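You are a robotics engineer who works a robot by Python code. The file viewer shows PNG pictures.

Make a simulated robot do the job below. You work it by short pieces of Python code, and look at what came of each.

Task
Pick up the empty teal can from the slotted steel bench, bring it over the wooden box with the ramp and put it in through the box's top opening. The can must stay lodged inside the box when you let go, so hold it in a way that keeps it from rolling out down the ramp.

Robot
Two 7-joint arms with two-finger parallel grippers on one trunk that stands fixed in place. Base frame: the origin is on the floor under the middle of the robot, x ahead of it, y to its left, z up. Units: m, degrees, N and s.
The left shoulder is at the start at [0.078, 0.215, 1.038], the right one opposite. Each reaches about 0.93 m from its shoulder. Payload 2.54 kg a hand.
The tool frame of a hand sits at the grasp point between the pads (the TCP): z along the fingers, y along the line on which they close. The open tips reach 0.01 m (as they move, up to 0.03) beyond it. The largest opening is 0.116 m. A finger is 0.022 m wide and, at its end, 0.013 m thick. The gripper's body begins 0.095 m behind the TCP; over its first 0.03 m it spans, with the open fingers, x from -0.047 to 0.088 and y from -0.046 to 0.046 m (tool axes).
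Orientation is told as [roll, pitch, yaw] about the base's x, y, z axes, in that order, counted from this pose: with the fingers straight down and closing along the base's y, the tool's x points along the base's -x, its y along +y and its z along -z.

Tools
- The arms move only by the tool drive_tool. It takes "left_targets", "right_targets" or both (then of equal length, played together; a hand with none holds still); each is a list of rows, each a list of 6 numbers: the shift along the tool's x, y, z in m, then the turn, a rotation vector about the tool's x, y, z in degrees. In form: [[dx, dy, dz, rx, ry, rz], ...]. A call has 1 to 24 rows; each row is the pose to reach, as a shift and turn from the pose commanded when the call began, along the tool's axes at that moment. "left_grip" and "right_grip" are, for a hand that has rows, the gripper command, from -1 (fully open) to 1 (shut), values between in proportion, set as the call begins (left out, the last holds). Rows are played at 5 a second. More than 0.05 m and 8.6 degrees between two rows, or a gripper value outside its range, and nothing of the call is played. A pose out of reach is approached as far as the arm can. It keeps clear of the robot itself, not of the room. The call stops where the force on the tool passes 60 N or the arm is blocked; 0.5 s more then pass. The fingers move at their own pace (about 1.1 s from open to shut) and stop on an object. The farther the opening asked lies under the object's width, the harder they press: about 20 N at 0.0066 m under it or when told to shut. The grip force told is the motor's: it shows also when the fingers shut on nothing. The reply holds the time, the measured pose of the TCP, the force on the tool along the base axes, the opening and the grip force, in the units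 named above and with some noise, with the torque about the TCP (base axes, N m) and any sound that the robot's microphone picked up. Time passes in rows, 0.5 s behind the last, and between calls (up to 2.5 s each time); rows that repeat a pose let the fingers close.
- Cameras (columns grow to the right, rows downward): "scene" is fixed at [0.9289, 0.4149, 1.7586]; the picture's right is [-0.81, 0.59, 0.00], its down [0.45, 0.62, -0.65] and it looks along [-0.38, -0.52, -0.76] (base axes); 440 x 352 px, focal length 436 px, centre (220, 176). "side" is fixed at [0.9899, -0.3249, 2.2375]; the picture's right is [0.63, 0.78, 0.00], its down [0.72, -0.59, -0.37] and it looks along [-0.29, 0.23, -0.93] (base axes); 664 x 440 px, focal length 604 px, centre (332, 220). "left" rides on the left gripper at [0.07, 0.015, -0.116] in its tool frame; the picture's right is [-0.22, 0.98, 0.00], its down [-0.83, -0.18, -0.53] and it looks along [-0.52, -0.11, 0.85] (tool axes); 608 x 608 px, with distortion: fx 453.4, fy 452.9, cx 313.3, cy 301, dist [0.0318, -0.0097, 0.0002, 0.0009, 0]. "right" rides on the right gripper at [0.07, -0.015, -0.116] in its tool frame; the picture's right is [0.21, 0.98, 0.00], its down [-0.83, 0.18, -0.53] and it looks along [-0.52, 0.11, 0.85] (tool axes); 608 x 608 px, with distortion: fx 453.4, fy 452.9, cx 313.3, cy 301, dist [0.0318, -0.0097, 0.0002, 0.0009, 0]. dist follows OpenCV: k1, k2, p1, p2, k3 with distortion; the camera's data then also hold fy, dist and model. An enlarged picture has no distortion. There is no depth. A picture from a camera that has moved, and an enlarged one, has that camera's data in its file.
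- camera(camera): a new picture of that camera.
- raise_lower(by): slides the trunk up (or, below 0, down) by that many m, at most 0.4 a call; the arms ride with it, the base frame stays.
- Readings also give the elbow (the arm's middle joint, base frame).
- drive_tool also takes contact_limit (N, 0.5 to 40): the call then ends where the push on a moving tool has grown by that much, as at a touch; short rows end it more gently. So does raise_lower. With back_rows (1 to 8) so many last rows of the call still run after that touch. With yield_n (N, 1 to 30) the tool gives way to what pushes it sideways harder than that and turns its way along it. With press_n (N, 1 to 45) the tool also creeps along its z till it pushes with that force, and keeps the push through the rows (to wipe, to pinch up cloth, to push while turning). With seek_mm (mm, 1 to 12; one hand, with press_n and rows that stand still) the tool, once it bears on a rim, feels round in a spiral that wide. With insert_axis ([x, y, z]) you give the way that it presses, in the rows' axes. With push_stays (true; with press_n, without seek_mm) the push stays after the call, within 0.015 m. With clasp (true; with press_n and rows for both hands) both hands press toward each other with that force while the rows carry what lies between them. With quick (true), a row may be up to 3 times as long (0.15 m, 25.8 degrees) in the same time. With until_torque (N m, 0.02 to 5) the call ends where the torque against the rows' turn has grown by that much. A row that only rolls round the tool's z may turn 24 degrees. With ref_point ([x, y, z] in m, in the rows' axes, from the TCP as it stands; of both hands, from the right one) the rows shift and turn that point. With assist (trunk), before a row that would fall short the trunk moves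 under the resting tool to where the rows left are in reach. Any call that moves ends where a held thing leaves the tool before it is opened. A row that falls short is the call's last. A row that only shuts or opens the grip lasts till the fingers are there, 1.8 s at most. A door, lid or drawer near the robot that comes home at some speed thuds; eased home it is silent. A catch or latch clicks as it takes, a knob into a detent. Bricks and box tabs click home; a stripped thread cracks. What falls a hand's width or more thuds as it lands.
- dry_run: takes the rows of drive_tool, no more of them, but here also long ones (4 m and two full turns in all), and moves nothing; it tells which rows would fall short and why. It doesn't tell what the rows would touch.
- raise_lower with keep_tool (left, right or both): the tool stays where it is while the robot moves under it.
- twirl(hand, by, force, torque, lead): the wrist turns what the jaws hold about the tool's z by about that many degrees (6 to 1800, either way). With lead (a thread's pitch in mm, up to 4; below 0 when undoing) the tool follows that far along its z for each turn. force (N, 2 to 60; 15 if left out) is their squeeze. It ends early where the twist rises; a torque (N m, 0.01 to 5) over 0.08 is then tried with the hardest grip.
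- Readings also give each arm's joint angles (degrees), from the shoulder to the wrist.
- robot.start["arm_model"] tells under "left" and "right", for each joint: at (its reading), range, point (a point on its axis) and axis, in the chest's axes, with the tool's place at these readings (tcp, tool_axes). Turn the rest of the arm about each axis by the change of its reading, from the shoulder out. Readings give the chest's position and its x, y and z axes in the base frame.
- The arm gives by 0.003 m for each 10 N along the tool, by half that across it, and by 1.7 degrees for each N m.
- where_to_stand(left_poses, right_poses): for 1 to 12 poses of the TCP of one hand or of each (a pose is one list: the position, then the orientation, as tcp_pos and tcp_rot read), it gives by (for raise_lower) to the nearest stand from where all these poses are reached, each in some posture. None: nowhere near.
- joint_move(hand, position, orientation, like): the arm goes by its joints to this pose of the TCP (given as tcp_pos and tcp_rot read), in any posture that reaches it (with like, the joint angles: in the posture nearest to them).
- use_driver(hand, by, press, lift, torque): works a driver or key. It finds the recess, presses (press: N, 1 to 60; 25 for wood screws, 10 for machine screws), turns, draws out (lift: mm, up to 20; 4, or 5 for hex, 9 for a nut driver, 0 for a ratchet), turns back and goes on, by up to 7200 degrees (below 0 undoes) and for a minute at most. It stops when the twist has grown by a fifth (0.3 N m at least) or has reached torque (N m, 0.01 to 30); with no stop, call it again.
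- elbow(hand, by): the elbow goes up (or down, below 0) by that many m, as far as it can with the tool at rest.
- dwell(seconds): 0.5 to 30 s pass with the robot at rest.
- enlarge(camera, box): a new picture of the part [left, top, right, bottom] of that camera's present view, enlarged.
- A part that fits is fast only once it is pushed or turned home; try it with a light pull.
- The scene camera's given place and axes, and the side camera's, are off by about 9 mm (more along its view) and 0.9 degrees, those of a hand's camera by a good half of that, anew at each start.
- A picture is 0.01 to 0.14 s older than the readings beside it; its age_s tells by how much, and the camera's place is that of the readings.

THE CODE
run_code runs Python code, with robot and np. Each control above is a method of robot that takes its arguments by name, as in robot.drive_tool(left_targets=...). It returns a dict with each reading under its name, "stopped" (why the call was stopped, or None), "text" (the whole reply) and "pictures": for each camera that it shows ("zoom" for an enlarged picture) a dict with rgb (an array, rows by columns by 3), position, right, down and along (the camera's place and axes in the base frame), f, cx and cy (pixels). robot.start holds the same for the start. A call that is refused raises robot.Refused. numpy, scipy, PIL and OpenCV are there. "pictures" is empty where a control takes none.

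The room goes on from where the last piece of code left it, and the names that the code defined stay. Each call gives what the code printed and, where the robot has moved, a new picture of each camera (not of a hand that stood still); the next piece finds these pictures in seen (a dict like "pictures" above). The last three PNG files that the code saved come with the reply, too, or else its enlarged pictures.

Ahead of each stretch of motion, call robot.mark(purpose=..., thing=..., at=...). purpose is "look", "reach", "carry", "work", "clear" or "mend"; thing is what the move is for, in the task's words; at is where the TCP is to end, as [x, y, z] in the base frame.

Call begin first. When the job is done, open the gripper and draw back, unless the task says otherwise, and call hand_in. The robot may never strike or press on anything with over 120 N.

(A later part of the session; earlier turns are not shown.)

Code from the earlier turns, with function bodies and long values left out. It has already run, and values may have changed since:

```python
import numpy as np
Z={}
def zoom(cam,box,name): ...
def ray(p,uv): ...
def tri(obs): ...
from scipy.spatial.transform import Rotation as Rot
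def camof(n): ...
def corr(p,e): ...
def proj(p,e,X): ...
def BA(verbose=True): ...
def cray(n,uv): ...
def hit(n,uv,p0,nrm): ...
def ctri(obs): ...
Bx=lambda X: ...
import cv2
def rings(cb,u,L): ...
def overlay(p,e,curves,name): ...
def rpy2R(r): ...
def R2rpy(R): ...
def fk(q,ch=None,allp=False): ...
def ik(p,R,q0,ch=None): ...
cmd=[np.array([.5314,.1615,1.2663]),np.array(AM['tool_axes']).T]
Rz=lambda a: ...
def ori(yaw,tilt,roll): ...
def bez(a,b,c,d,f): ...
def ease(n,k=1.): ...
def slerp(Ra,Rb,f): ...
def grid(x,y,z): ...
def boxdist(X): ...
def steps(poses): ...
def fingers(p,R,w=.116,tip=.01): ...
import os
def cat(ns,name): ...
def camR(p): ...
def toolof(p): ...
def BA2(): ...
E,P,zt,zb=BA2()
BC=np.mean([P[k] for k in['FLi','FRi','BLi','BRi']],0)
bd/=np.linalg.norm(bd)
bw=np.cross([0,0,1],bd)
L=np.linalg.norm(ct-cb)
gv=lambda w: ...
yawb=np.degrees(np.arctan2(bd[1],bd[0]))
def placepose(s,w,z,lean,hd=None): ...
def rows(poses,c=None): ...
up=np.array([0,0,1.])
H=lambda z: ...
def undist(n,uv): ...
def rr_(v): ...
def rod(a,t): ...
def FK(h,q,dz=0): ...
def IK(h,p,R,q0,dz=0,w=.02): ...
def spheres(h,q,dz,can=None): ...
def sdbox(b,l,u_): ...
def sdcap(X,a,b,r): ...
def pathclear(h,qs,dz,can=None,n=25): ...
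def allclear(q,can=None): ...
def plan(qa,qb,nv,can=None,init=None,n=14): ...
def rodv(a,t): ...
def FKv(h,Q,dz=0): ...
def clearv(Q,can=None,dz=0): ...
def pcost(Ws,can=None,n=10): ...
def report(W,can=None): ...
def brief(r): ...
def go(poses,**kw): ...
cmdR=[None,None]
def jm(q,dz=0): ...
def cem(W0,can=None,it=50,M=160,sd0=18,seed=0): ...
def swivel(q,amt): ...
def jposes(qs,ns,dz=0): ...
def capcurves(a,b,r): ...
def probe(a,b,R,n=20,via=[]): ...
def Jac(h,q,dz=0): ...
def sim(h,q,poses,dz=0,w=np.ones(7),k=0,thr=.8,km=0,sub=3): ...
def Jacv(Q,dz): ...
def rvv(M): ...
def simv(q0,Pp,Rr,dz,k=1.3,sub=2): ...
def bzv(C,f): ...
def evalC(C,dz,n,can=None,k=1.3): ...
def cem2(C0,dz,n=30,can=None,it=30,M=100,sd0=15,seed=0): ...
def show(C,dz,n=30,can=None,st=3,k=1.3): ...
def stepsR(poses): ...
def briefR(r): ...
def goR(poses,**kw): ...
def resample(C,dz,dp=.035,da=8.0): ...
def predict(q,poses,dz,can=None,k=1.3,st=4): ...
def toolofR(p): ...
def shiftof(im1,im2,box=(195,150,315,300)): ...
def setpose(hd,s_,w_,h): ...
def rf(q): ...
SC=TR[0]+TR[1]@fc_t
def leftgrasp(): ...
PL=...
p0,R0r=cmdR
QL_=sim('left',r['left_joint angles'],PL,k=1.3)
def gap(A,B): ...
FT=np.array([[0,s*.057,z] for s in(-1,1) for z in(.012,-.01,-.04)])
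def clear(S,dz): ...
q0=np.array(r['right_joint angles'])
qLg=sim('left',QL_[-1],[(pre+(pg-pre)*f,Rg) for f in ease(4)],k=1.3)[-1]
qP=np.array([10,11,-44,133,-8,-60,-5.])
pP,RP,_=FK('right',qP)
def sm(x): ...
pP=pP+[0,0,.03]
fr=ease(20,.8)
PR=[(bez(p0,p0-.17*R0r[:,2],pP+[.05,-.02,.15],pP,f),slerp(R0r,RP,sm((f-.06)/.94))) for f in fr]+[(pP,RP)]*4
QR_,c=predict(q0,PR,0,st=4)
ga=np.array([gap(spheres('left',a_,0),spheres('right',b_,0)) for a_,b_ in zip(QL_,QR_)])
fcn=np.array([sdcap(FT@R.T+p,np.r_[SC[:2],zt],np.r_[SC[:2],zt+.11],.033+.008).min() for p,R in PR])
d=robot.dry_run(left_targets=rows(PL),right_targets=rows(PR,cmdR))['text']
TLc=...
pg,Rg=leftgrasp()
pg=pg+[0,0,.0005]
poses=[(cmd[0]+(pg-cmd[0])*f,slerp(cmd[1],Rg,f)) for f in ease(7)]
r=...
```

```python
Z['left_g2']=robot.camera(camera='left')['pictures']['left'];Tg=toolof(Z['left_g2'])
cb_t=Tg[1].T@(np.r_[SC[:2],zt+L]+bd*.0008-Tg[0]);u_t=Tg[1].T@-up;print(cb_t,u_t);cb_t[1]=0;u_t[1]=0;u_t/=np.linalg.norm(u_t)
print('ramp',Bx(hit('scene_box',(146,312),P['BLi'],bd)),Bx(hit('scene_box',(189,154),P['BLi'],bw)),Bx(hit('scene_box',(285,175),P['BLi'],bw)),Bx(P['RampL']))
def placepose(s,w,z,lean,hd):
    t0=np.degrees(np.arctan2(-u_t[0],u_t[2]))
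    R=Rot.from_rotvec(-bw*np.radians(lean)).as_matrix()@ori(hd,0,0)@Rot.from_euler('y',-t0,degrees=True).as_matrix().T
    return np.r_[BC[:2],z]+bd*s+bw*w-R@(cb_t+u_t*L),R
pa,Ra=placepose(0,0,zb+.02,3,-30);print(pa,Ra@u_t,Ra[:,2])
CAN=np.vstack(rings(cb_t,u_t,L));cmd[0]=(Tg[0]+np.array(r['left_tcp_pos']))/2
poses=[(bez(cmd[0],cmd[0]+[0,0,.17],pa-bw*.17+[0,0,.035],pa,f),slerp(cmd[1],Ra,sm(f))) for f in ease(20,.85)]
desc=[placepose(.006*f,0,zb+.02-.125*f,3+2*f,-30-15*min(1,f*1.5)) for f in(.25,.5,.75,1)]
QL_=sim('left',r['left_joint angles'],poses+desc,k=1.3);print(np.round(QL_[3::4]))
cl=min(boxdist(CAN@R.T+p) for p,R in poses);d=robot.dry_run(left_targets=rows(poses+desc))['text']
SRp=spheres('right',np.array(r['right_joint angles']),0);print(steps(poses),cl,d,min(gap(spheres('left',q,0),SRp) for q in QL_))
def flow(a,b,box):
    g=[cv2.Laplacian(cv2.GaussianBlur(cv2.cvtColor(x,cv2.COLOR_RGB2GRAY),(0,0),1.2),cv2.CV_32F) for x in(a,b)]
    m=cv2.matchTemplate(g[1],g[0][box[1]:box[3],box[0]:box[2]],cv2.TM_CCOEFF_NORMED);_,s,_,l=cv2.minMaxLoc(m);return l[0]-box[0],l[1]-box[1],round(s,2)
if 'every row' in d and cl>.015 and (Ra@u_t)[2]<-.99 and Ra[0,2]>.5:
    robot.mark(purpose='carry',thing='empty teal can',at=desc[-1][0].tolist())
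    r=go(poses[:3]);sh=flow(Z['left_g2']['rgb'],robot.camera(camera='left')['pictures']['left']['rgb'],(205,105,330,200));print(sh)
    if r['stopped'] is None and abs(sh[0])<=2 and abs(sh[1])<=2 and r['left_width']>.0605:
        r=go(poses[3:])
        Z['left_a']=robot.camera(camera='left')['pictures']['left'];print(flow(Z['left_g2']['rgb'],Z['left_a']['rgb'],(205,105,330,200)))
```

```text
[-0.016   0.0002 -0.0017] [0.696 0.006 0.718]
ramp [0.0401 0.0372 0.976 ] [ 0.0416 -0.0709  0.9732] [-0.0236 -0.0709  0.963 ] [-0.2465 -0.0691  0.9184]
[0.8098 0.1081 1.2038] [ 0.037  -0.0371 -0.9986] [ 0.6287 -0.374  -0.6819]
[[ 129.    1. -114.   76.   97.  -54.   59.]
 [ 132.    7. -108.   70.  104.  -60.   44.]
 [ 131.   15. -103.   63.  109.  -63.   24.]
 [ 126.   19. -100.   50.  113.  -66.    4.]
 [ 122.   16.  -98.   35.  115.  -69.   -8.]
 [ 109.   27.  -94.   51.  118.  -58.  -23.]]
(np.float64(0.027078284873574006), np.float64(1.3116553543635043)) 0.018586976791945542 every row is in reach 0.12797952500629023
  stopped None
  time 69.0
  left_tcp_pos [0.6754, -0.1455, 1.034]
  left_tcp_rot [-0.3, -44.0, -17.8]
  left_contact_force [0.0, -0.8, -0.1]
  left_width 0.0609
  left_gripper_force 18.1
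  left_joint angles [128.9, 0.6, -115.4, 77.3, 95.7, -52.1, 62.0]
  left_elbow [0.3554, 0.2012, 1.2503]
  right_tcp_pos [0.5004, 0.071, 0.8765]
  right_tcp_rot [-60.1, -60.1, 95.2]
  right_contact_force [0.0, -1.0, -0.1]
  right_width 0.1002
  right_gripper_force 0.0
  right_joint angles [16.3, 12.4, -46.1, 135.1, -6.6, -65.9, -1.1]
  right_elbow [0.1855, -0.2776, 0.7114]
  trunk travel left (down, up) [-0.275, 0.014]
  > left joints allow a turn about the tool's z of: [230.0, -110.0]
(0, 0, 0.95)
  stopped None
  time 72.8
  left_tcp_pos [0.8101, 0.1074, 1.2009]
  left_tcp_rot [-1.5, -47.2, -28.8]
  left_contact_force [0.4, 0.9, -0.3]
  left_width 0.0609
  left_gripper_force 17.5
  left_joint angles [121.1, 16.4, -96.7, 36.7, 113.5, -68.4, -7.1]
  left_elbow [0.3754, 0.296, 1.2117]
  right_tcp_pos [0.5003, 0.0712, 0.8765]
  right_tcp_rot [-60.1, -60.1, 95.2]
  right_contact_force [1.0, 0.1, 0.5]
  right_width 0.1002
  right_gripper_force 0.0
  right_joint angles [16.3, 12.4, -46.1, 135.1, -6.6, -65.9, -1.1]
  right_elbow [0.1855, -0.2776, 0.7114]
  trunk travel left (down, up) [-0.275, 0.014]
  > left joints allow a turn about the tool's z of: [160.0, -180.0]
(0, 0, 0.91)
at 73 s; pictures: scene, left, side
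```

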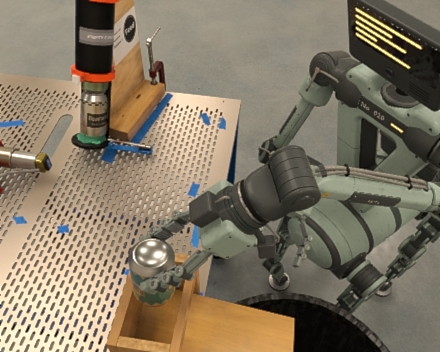

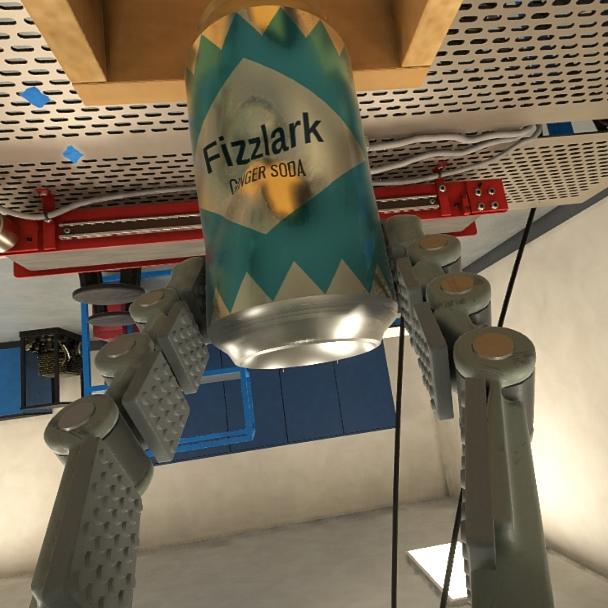

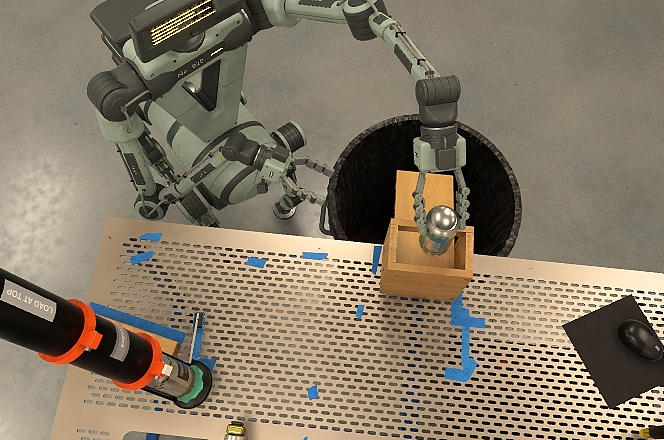

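```python
Ta=toolof(Z['left_a']);print(Ta[0],R2rpy(Ta[1]),cmd[0],R2rpy(cmd[1]))
print('upper',Bx(Ta[0]+Ta[1]@cb_t),'lower',Bx(Ta[0]+Ta[1]@(cb_t+u_t*L)))
opening=[np.array([P[k] for k in('FLi','FRi','BRi','BLi','FLi')]),np.array([P[k] for k in('FLo','FRo','BRo','BLo','FLo')])]
zoom('side',[380,195,500,285],'side_a');zoom('scene',[95,228,215,324],'scene_a')
cur=[c@Ta[1].T+Ta[0] for c in rings(cb_t,u_t,L)]+opening
for n in('side_a','scene_a','left_a'):overlay(Z[n],E[camof(n)],cur,'ov_'+n)
for n in('side_a','scene_a'):os.remove(n+'.png')
```

```text
[0.8097 0.1092 1.2018] [ -1.5686 -47.0517 -28.8534] [0.8098 0.1081 1.2038] [ -1.1434 -46.9992 -29.1835]
upper [-0.0072  0.0007  1.2147] lower [-0.0006  0.0002  1.0933]
side_a (440, 664, 3) {'position': array([ 0.9899, -0.3249,  2.2375]), 'right': array([0.6301, 0.7765, 0.    ]), 'down': array([ 0.721 , -0.5851, -0.3713]), 'along': array([-0.2883,  0.234 , -0.9285]), 'f': 2955.1, 'cx': -196.0, 'cy': 122.2, 'age_s': 0.034}
scene_a (352, 440, 3) {'position': array([0.9289, 0.4149, 1.7586]), 'right': array([-0.8081,  0.589 ,  0.    ]), 'down': array([ 0.4486,  0.6154, -0.6481]), 'along': array([-0.3818, -0.5238, -0.7615]), 'f': 1597.8, 'cx': 458.3, 'cy': -190.7, 'age_s': 0.039}
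at 73 s; pictures: ov_side_a.png, ov_scene_a.png, ov_left_a.png
```

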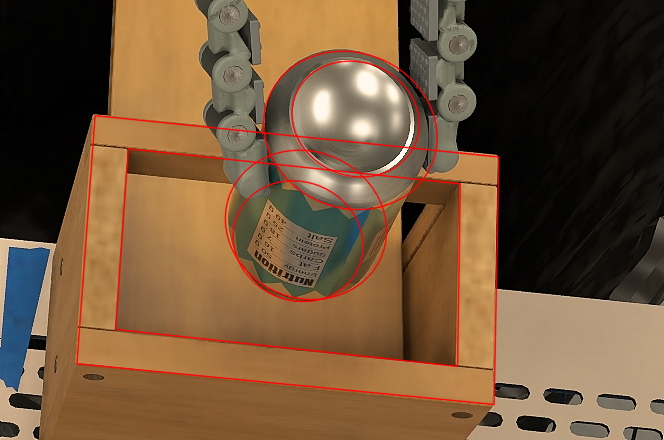

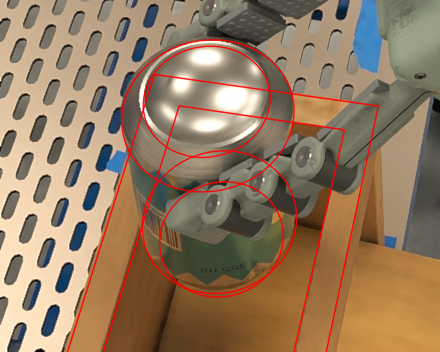

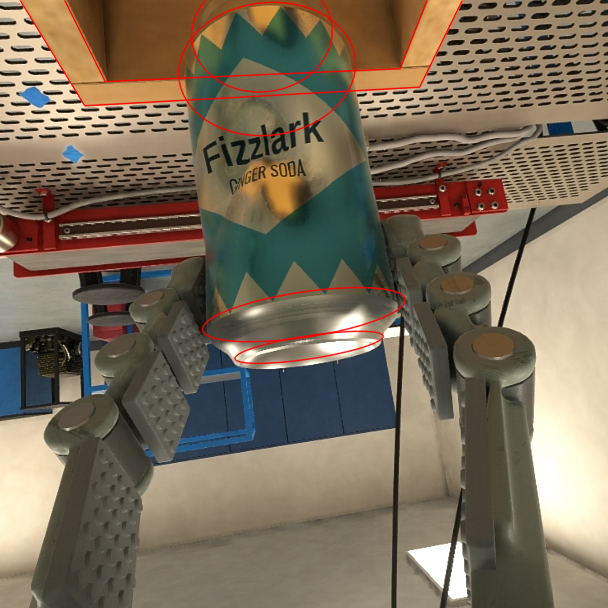

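```python
cmd[:]=[(Ta[0]+np.array(r['left_tcp_pos']))/2,slerp(cmd[1],Ta[1],.5)]
z0=Bx(cmd[0]+cmd[1]@(cb_t+u_t*L))[2]
poses=[placepose(.0048*f,0,z0+(.982-z0)*f,3+2*f,-30+(yawb+30)*sm(f*1.3)) for f in ease(11)]
print(steps(poses))
r=go(poses)
if r['stopped'] is None and np.linalg.norm(r['left_contact_force'])<2.5:
    p0_,R0_=cmd[0].copy(),cmd[1].copy()
    r=go([(p0_-[0,0,.0015*i],R0_) for i in range(1,12)],contact_limit=2.5)
Z['left_i']=robot.camera(camera='left')['pictures']['left'];Ti=toolof(Z['left_i'])
print('upper',Bx(Ti[0]+Ti[1]@cb_t),'lower',Bx(Ti[0]+Ti[1]@(cb_t+u_t*L)))
_=zoom('side',[375,195,495,285],'side_i');_=zoom('scene',[95,240,235,352],'scene_i')
```

```text
(np.float64(0.015169964992359668), np.float64(3.826825069594075))
  stopped None
  time 75.2
  left_tcp_pos [0.8121, 0.1084, 1.0911]
  left_tcp_rot [0.0, -49.0, -45.0]
  left_contact_force [0.0, -0.1, -0.7]
  left_width 0.0609
  left_gripper_force 17.3
  left_joint angles [110.5, 26.0, -94.3, 49.5, 119.1, -59.7, -23.3]
  left_elbow [0.3792, 0.3512, 1.1488]
  right_tcp_pos [0.5004, 0.0711, 0.8765]
  right_tcp_rot [-60.1, -60.1, 95.2]
  right_contact_force [-0.5, 0.0, 1.0]
  right_width 0.1002
  right_gripper_force 0.0
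  right_joint angles [16.3, 12.4, -46.1, 135.1, -6.6, -65.9, -1.1]
  right_elbow [0.1855, -0.2776, 0.7114]
  trunk travel left (down, up) [-0.275, 0.014]
  > left joints allow a turn about the tool's z of: [150.0, -210.0]
  stopped stopped in row 7 (left hand): the force on the tool changed by as much as was asked; the commanded pose now lies on the row's line, as far along as the tool got
  time 77.2
  left_tcp_pos [0.8122, 0.1101, 1.0842]
  left_tcp_rot [0.1, -48.9, -45.0]
  left_contact_force [-0.3, 1.7, 1.2]
  left_width 0.0609
  left_gripper_force 17.4
  left_joint angles [110.0, 26.5, -94.2, 50.3, 118.6, -59.2, -23.0]
  left_elbow [0.3829, 0.3519, 1.1466]
  right_tcp_pos [0.5002, 0.0711, 0.8765]
  right_tcp_rot [-60.1, -60.1, 95.2]
  right_contact_force [-0.2, -0.4, -0.3]
  right_width 0.1002
  right_gripper_force 0.1
  right_joint angles [16.3, 12.4, -46.1, 135.1, -6.6, -65.9, -1.1]
  right_elbow [0.1855, -0.2776, 0.7114]
  trunk travel left (down, up) [-0.275, 0.014]
  stopped in row 7 (left hand) the force on the tool changed by as much as was asked; the commanded pose now lies on the row's line, as far along as the tool got
  > left joints allow a turn about the tool's z of: [150.0, -210.0]
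  > stopped in row 7 (left hand): the force on the tool changed by as much as was asked; the commanded pose now lies on the row's line, as far along as the tool got
upper [-0.006   0.001   1.0978] lower [0.0038 0.0012 0.9766]
side_i (440, 664, 3) {'position': array([ 0.9899, -0.3249,  2.2375]), 'right': array([0.6301, 0.7765, 0.    ]), 'down': array([ 0.721 , -0.5851, -0.3713]), 'along': array([-0.2883,  0.234 , -0.9285]), 'f': 2955.1, 'cx': -171.6, 'cy': 122.2, 'age_s': 0.03}
scene_i (352, 440, 3) {'position': array([0.9289, 0.4149, 1.7586]), 'right': array([-0.8081,  0.589 ,  0.    ]), 'down': array([ 0.4486,  0.6154, -0.6481]), 'along': array([-0.3818, -0.5238, -0.7615]), 'f': 1369.5, 'cx': 392.9, 'cy': -201.1, 'age_s': 0.036}
at 77 s; pictures: scene, left, side, side_i.png, scene_i.png
```

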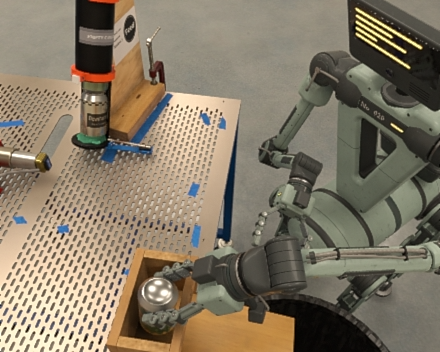

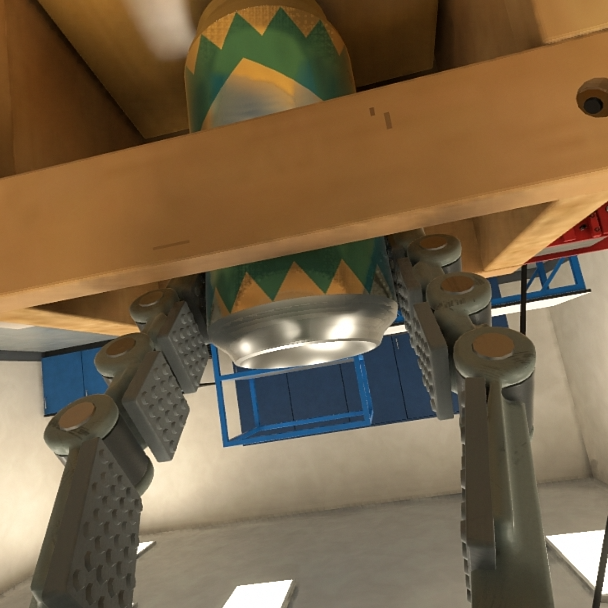

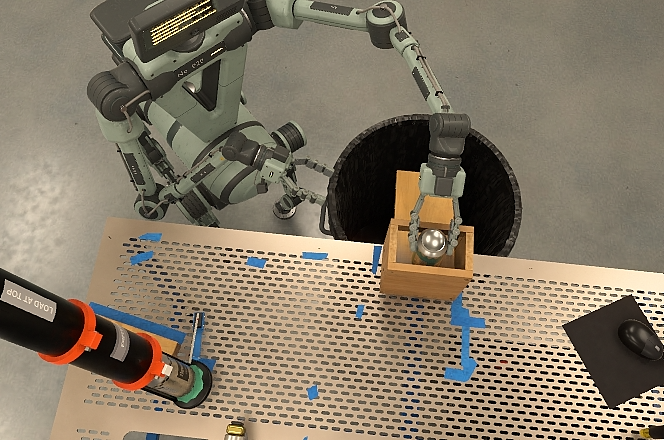

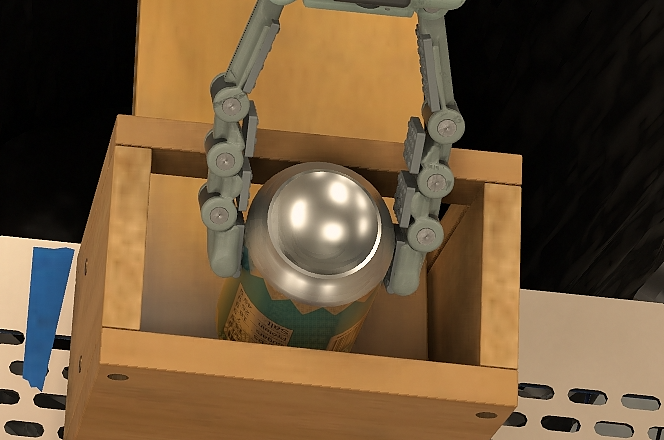

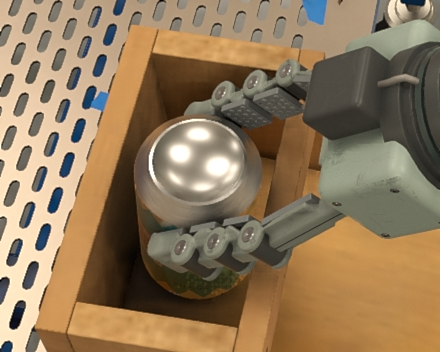

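```python
pend=cmd[0]-.09*cmd[1][:,2]+[0,0,.09]
robot.mark(purpose='clear',thing='empty teal can',at=pend.tolist())
r=go([tuple(cmd)],left_grip=gv(.081))
_=zoom('side',[375,195,495,285],'side_i');_=zoom('scene',[95,240,235,352],'scene_i')
```

```text
stopped None
  time 77.9
  left_tcp_pos [0.8121, 0.11, 1.0841]
  left_tcp_rot [0.1, -48.9, -45.0]
  left_contact_force [-0.5, -0.3, 0.7]
  left_mean force [-0.34, 0.56, 0.51]
  left_width 0.0803
  left_gripper_force 0.1
  left_joint angles [110.0, 26.5, -94.2, 50.4, 118.6, -59.2, -23.0]
  left_elbow [0.3829, 0.3519, 1.1466]
  right_tcp_pos [0.5003, 0.0711, 0.8765]
  right_tcp_rot [-60.1, -60.1, 95.2]
  right_contact_force [-0.7, 0.0, -1.4]
  right_mean force [-0.15, -0.03, -0.03]
  right_width 0.1002
  right_gripper_force 0.0
  right_joint angles [16.3, 12.4, -46.1, 135.1, -6.6, -65.9, -1.1]
  right_elbow [0.1855, -0.2776, 0.7114]
  trunk travel left (down, up) [-0.275, 0.014]
  > left joints allow a turn about the tool's z of: [150.0, -210.0]
side_i (440, 664, 3) {'position': array([ 0.9899, -0.3249,  2.2375]), 'right': array([0.6301, 0.7765, 0.    ]), 'down': array([ 0.721 , -0.5851, -0.3713]), 'along': array([-0.2883,  0.234 , -0.9285]), 'f': 2955.1, 'cx': -171.6, 'cy': 122.2, 'age_s': 0.017}
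scene_i (352, 440, 3) {'position': array([0.9289, 0.4149, 1.7586]), 'right': array([-0.8081,  0.589 ,  0.    ]), 'down': array([ 0.4486,  0.6154, -0.6481]), 'along': array([-0.3818, -0.5238, -0.7615]), 'f': 1369.5, 'cx': 392.9, 'cy': -201.1, 'age_s': 0.022}
at 78 s; pictures: scene, left, side, side_i.png, scene_i.png
```

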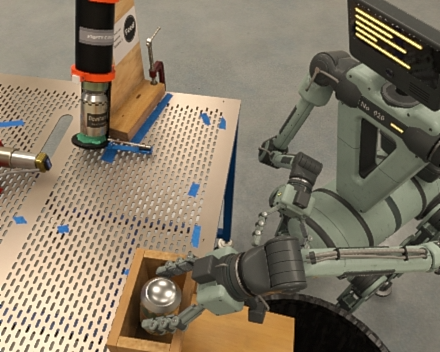

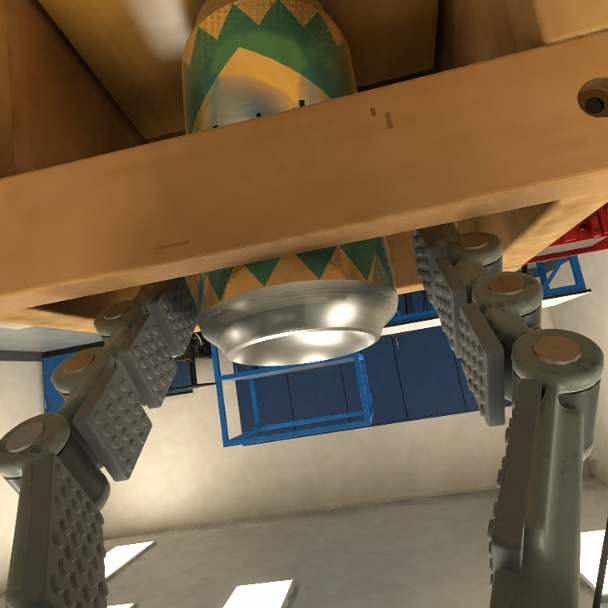

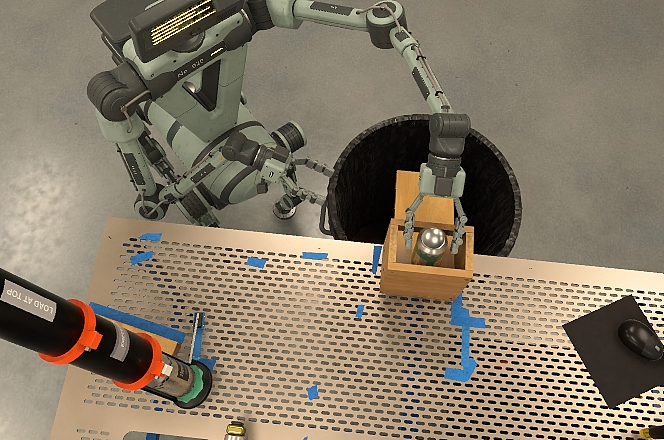

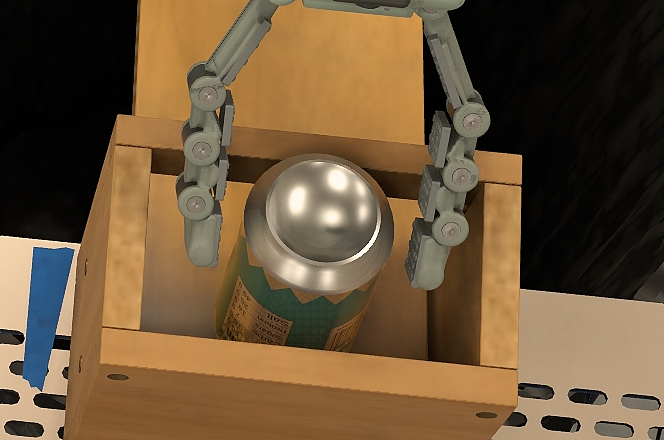

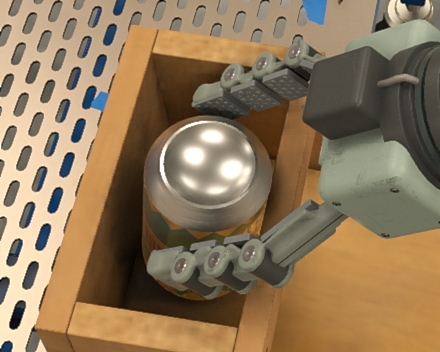

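```python
p0_,R0_=cmd[0].copy(),cmd[1].copy()
poses=[(bez(p0_,p0_+[0,0,.04]-.015*R0_[:,2],pend+.03*R0_[:,2]-[0,0,.015],pend,f),R0_) for f in ease(9)]
d=robot.dry_run(left_targets=rows(poses))['text'];print(d,steps(poses))
if 'every row' in d:
    r=go(poses)
    _=zoom('side',[375,195,495,285],'side_e1')
    r=robot.dwell(seconds=2);print([l for l in r['text'].split('\n') if 'heard' in l])
    _=zoom('side',[375,195,495,285],'side_e2');_=zoom('scene',[95,240,235,352],'scene_e')
    print(flow(Z['side_i']['rgb'],Z['side_e1']['rgb'],(230,250,380,345)),flow(Z['side_e1']['rgb'],Z['side_e2']['rgb'],(230,160,395,345)))
    overlay(Z['side_e2'],E['side'],opening,'side_e2')
```

```text
every row is in reach (np.float64(0.029405561005368737), np.float64(0.0))
  stopped None
  time 80.1
  left_tcp_pos [0.7633, 0.1562, 1.2315]
  left_tcp_rot [0.2, -48.9, -45.0]
  left_contact_force [-0.3, 0.2, 0.1]
  left_width 0.0803
  left_gripper_force 0.1
  left_joint angles [121.9, 25.0, -90.2, 39.0, 120.5, -76.5, -25.1]
  left_elbow [0.3555, 0.3482, 1.2075]
  right_tcp_pos [0.5003, 0.0711, 0.8765]
  right_tcp_rot [-60.1, -60.1, 95.2]
  right_contact_force [1.3, -0.2, 1.1]
  right_width 0.1002
  right_gripper_force 0.0
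  right_joint angles [16.3, 12.4, -46.1, 135.1, -6.6, -65.8, -1.1]
  right_elbow [0.1855, -0.2776, 0.7114]
  trunk travel left (down, up) [-0.275, 0.014]
  > left joints allow a turn about the tool's z of: [150.0, -200.0]
side_e1 (440, 664, 3) {'position': array([ 0.9899, -0.3249,  2.2375]), 'right': array([0.6301, 0.7765, 0.    ]), 'down': array([ 0.721 , -0.5851, -0.3713]), 'along': array([-0.2883,  0.234 , -0.9285]), 'f': 2955.1, 'cx': -171.6, 'cy': 122.2, 'age_s': 0.033}
[]
side_e2 (440, 664, 3) {'position': array([ 0.9899, -0.3249,  2.2375]), 'right': array([0.6301, 0.7765, 0.    ]), 'down': array([ 0.721 , -0.5851, -0.3713]), 'along': array([-0.2883,  0.234 , -0.9285]), 'f': 2955.1, 'cx': -171.6, 'cy': 122.2, 'age_s': 0.042}
scene_e (352, 440, 3) {'position': array([0.9289, 0.4149, 1.7586]), 'right': array([-0.8081,  0.589 ,  0.    ]), 'down': array([ 0.4486,  0.6154, -0.6481]), 'along': array([-0.3818, -0.5238, -0.7615]), 'f': 1369.5, 'cx': 392.9, 'cy': -201.1, 'age_s': 0.014}
(0, 0, 0.85) (0, 0, 0.93)
at 82 s; pictures: scene, left, side, side_e1.png, scene_e.png, side_e2.png
```

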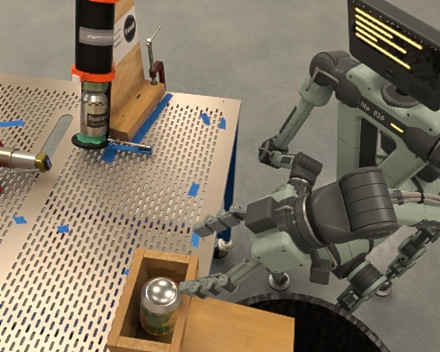

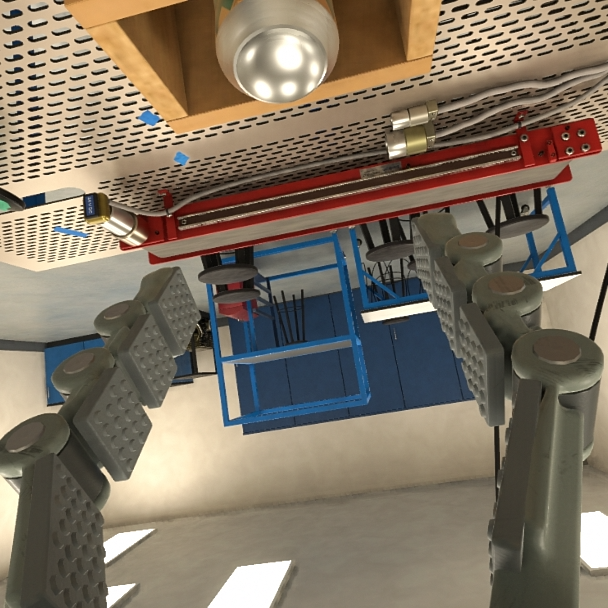

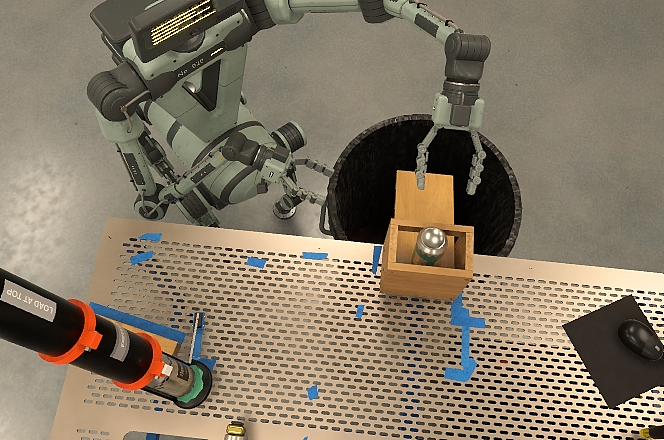

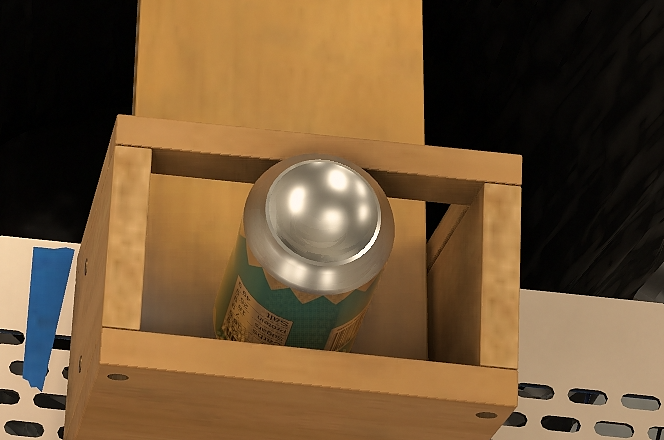

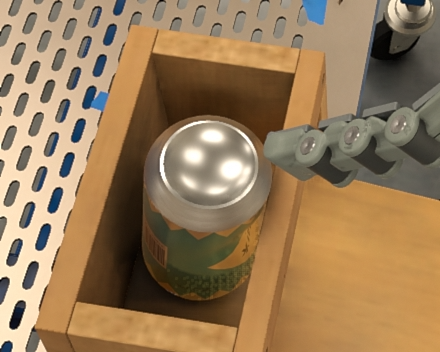

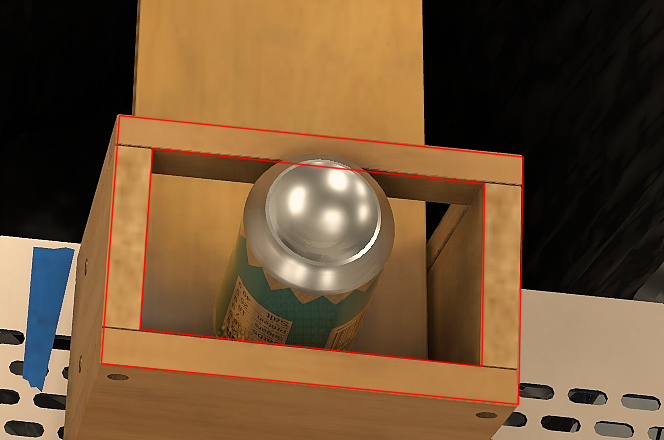

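Request:
hand_in()

```text
Handed in.
```

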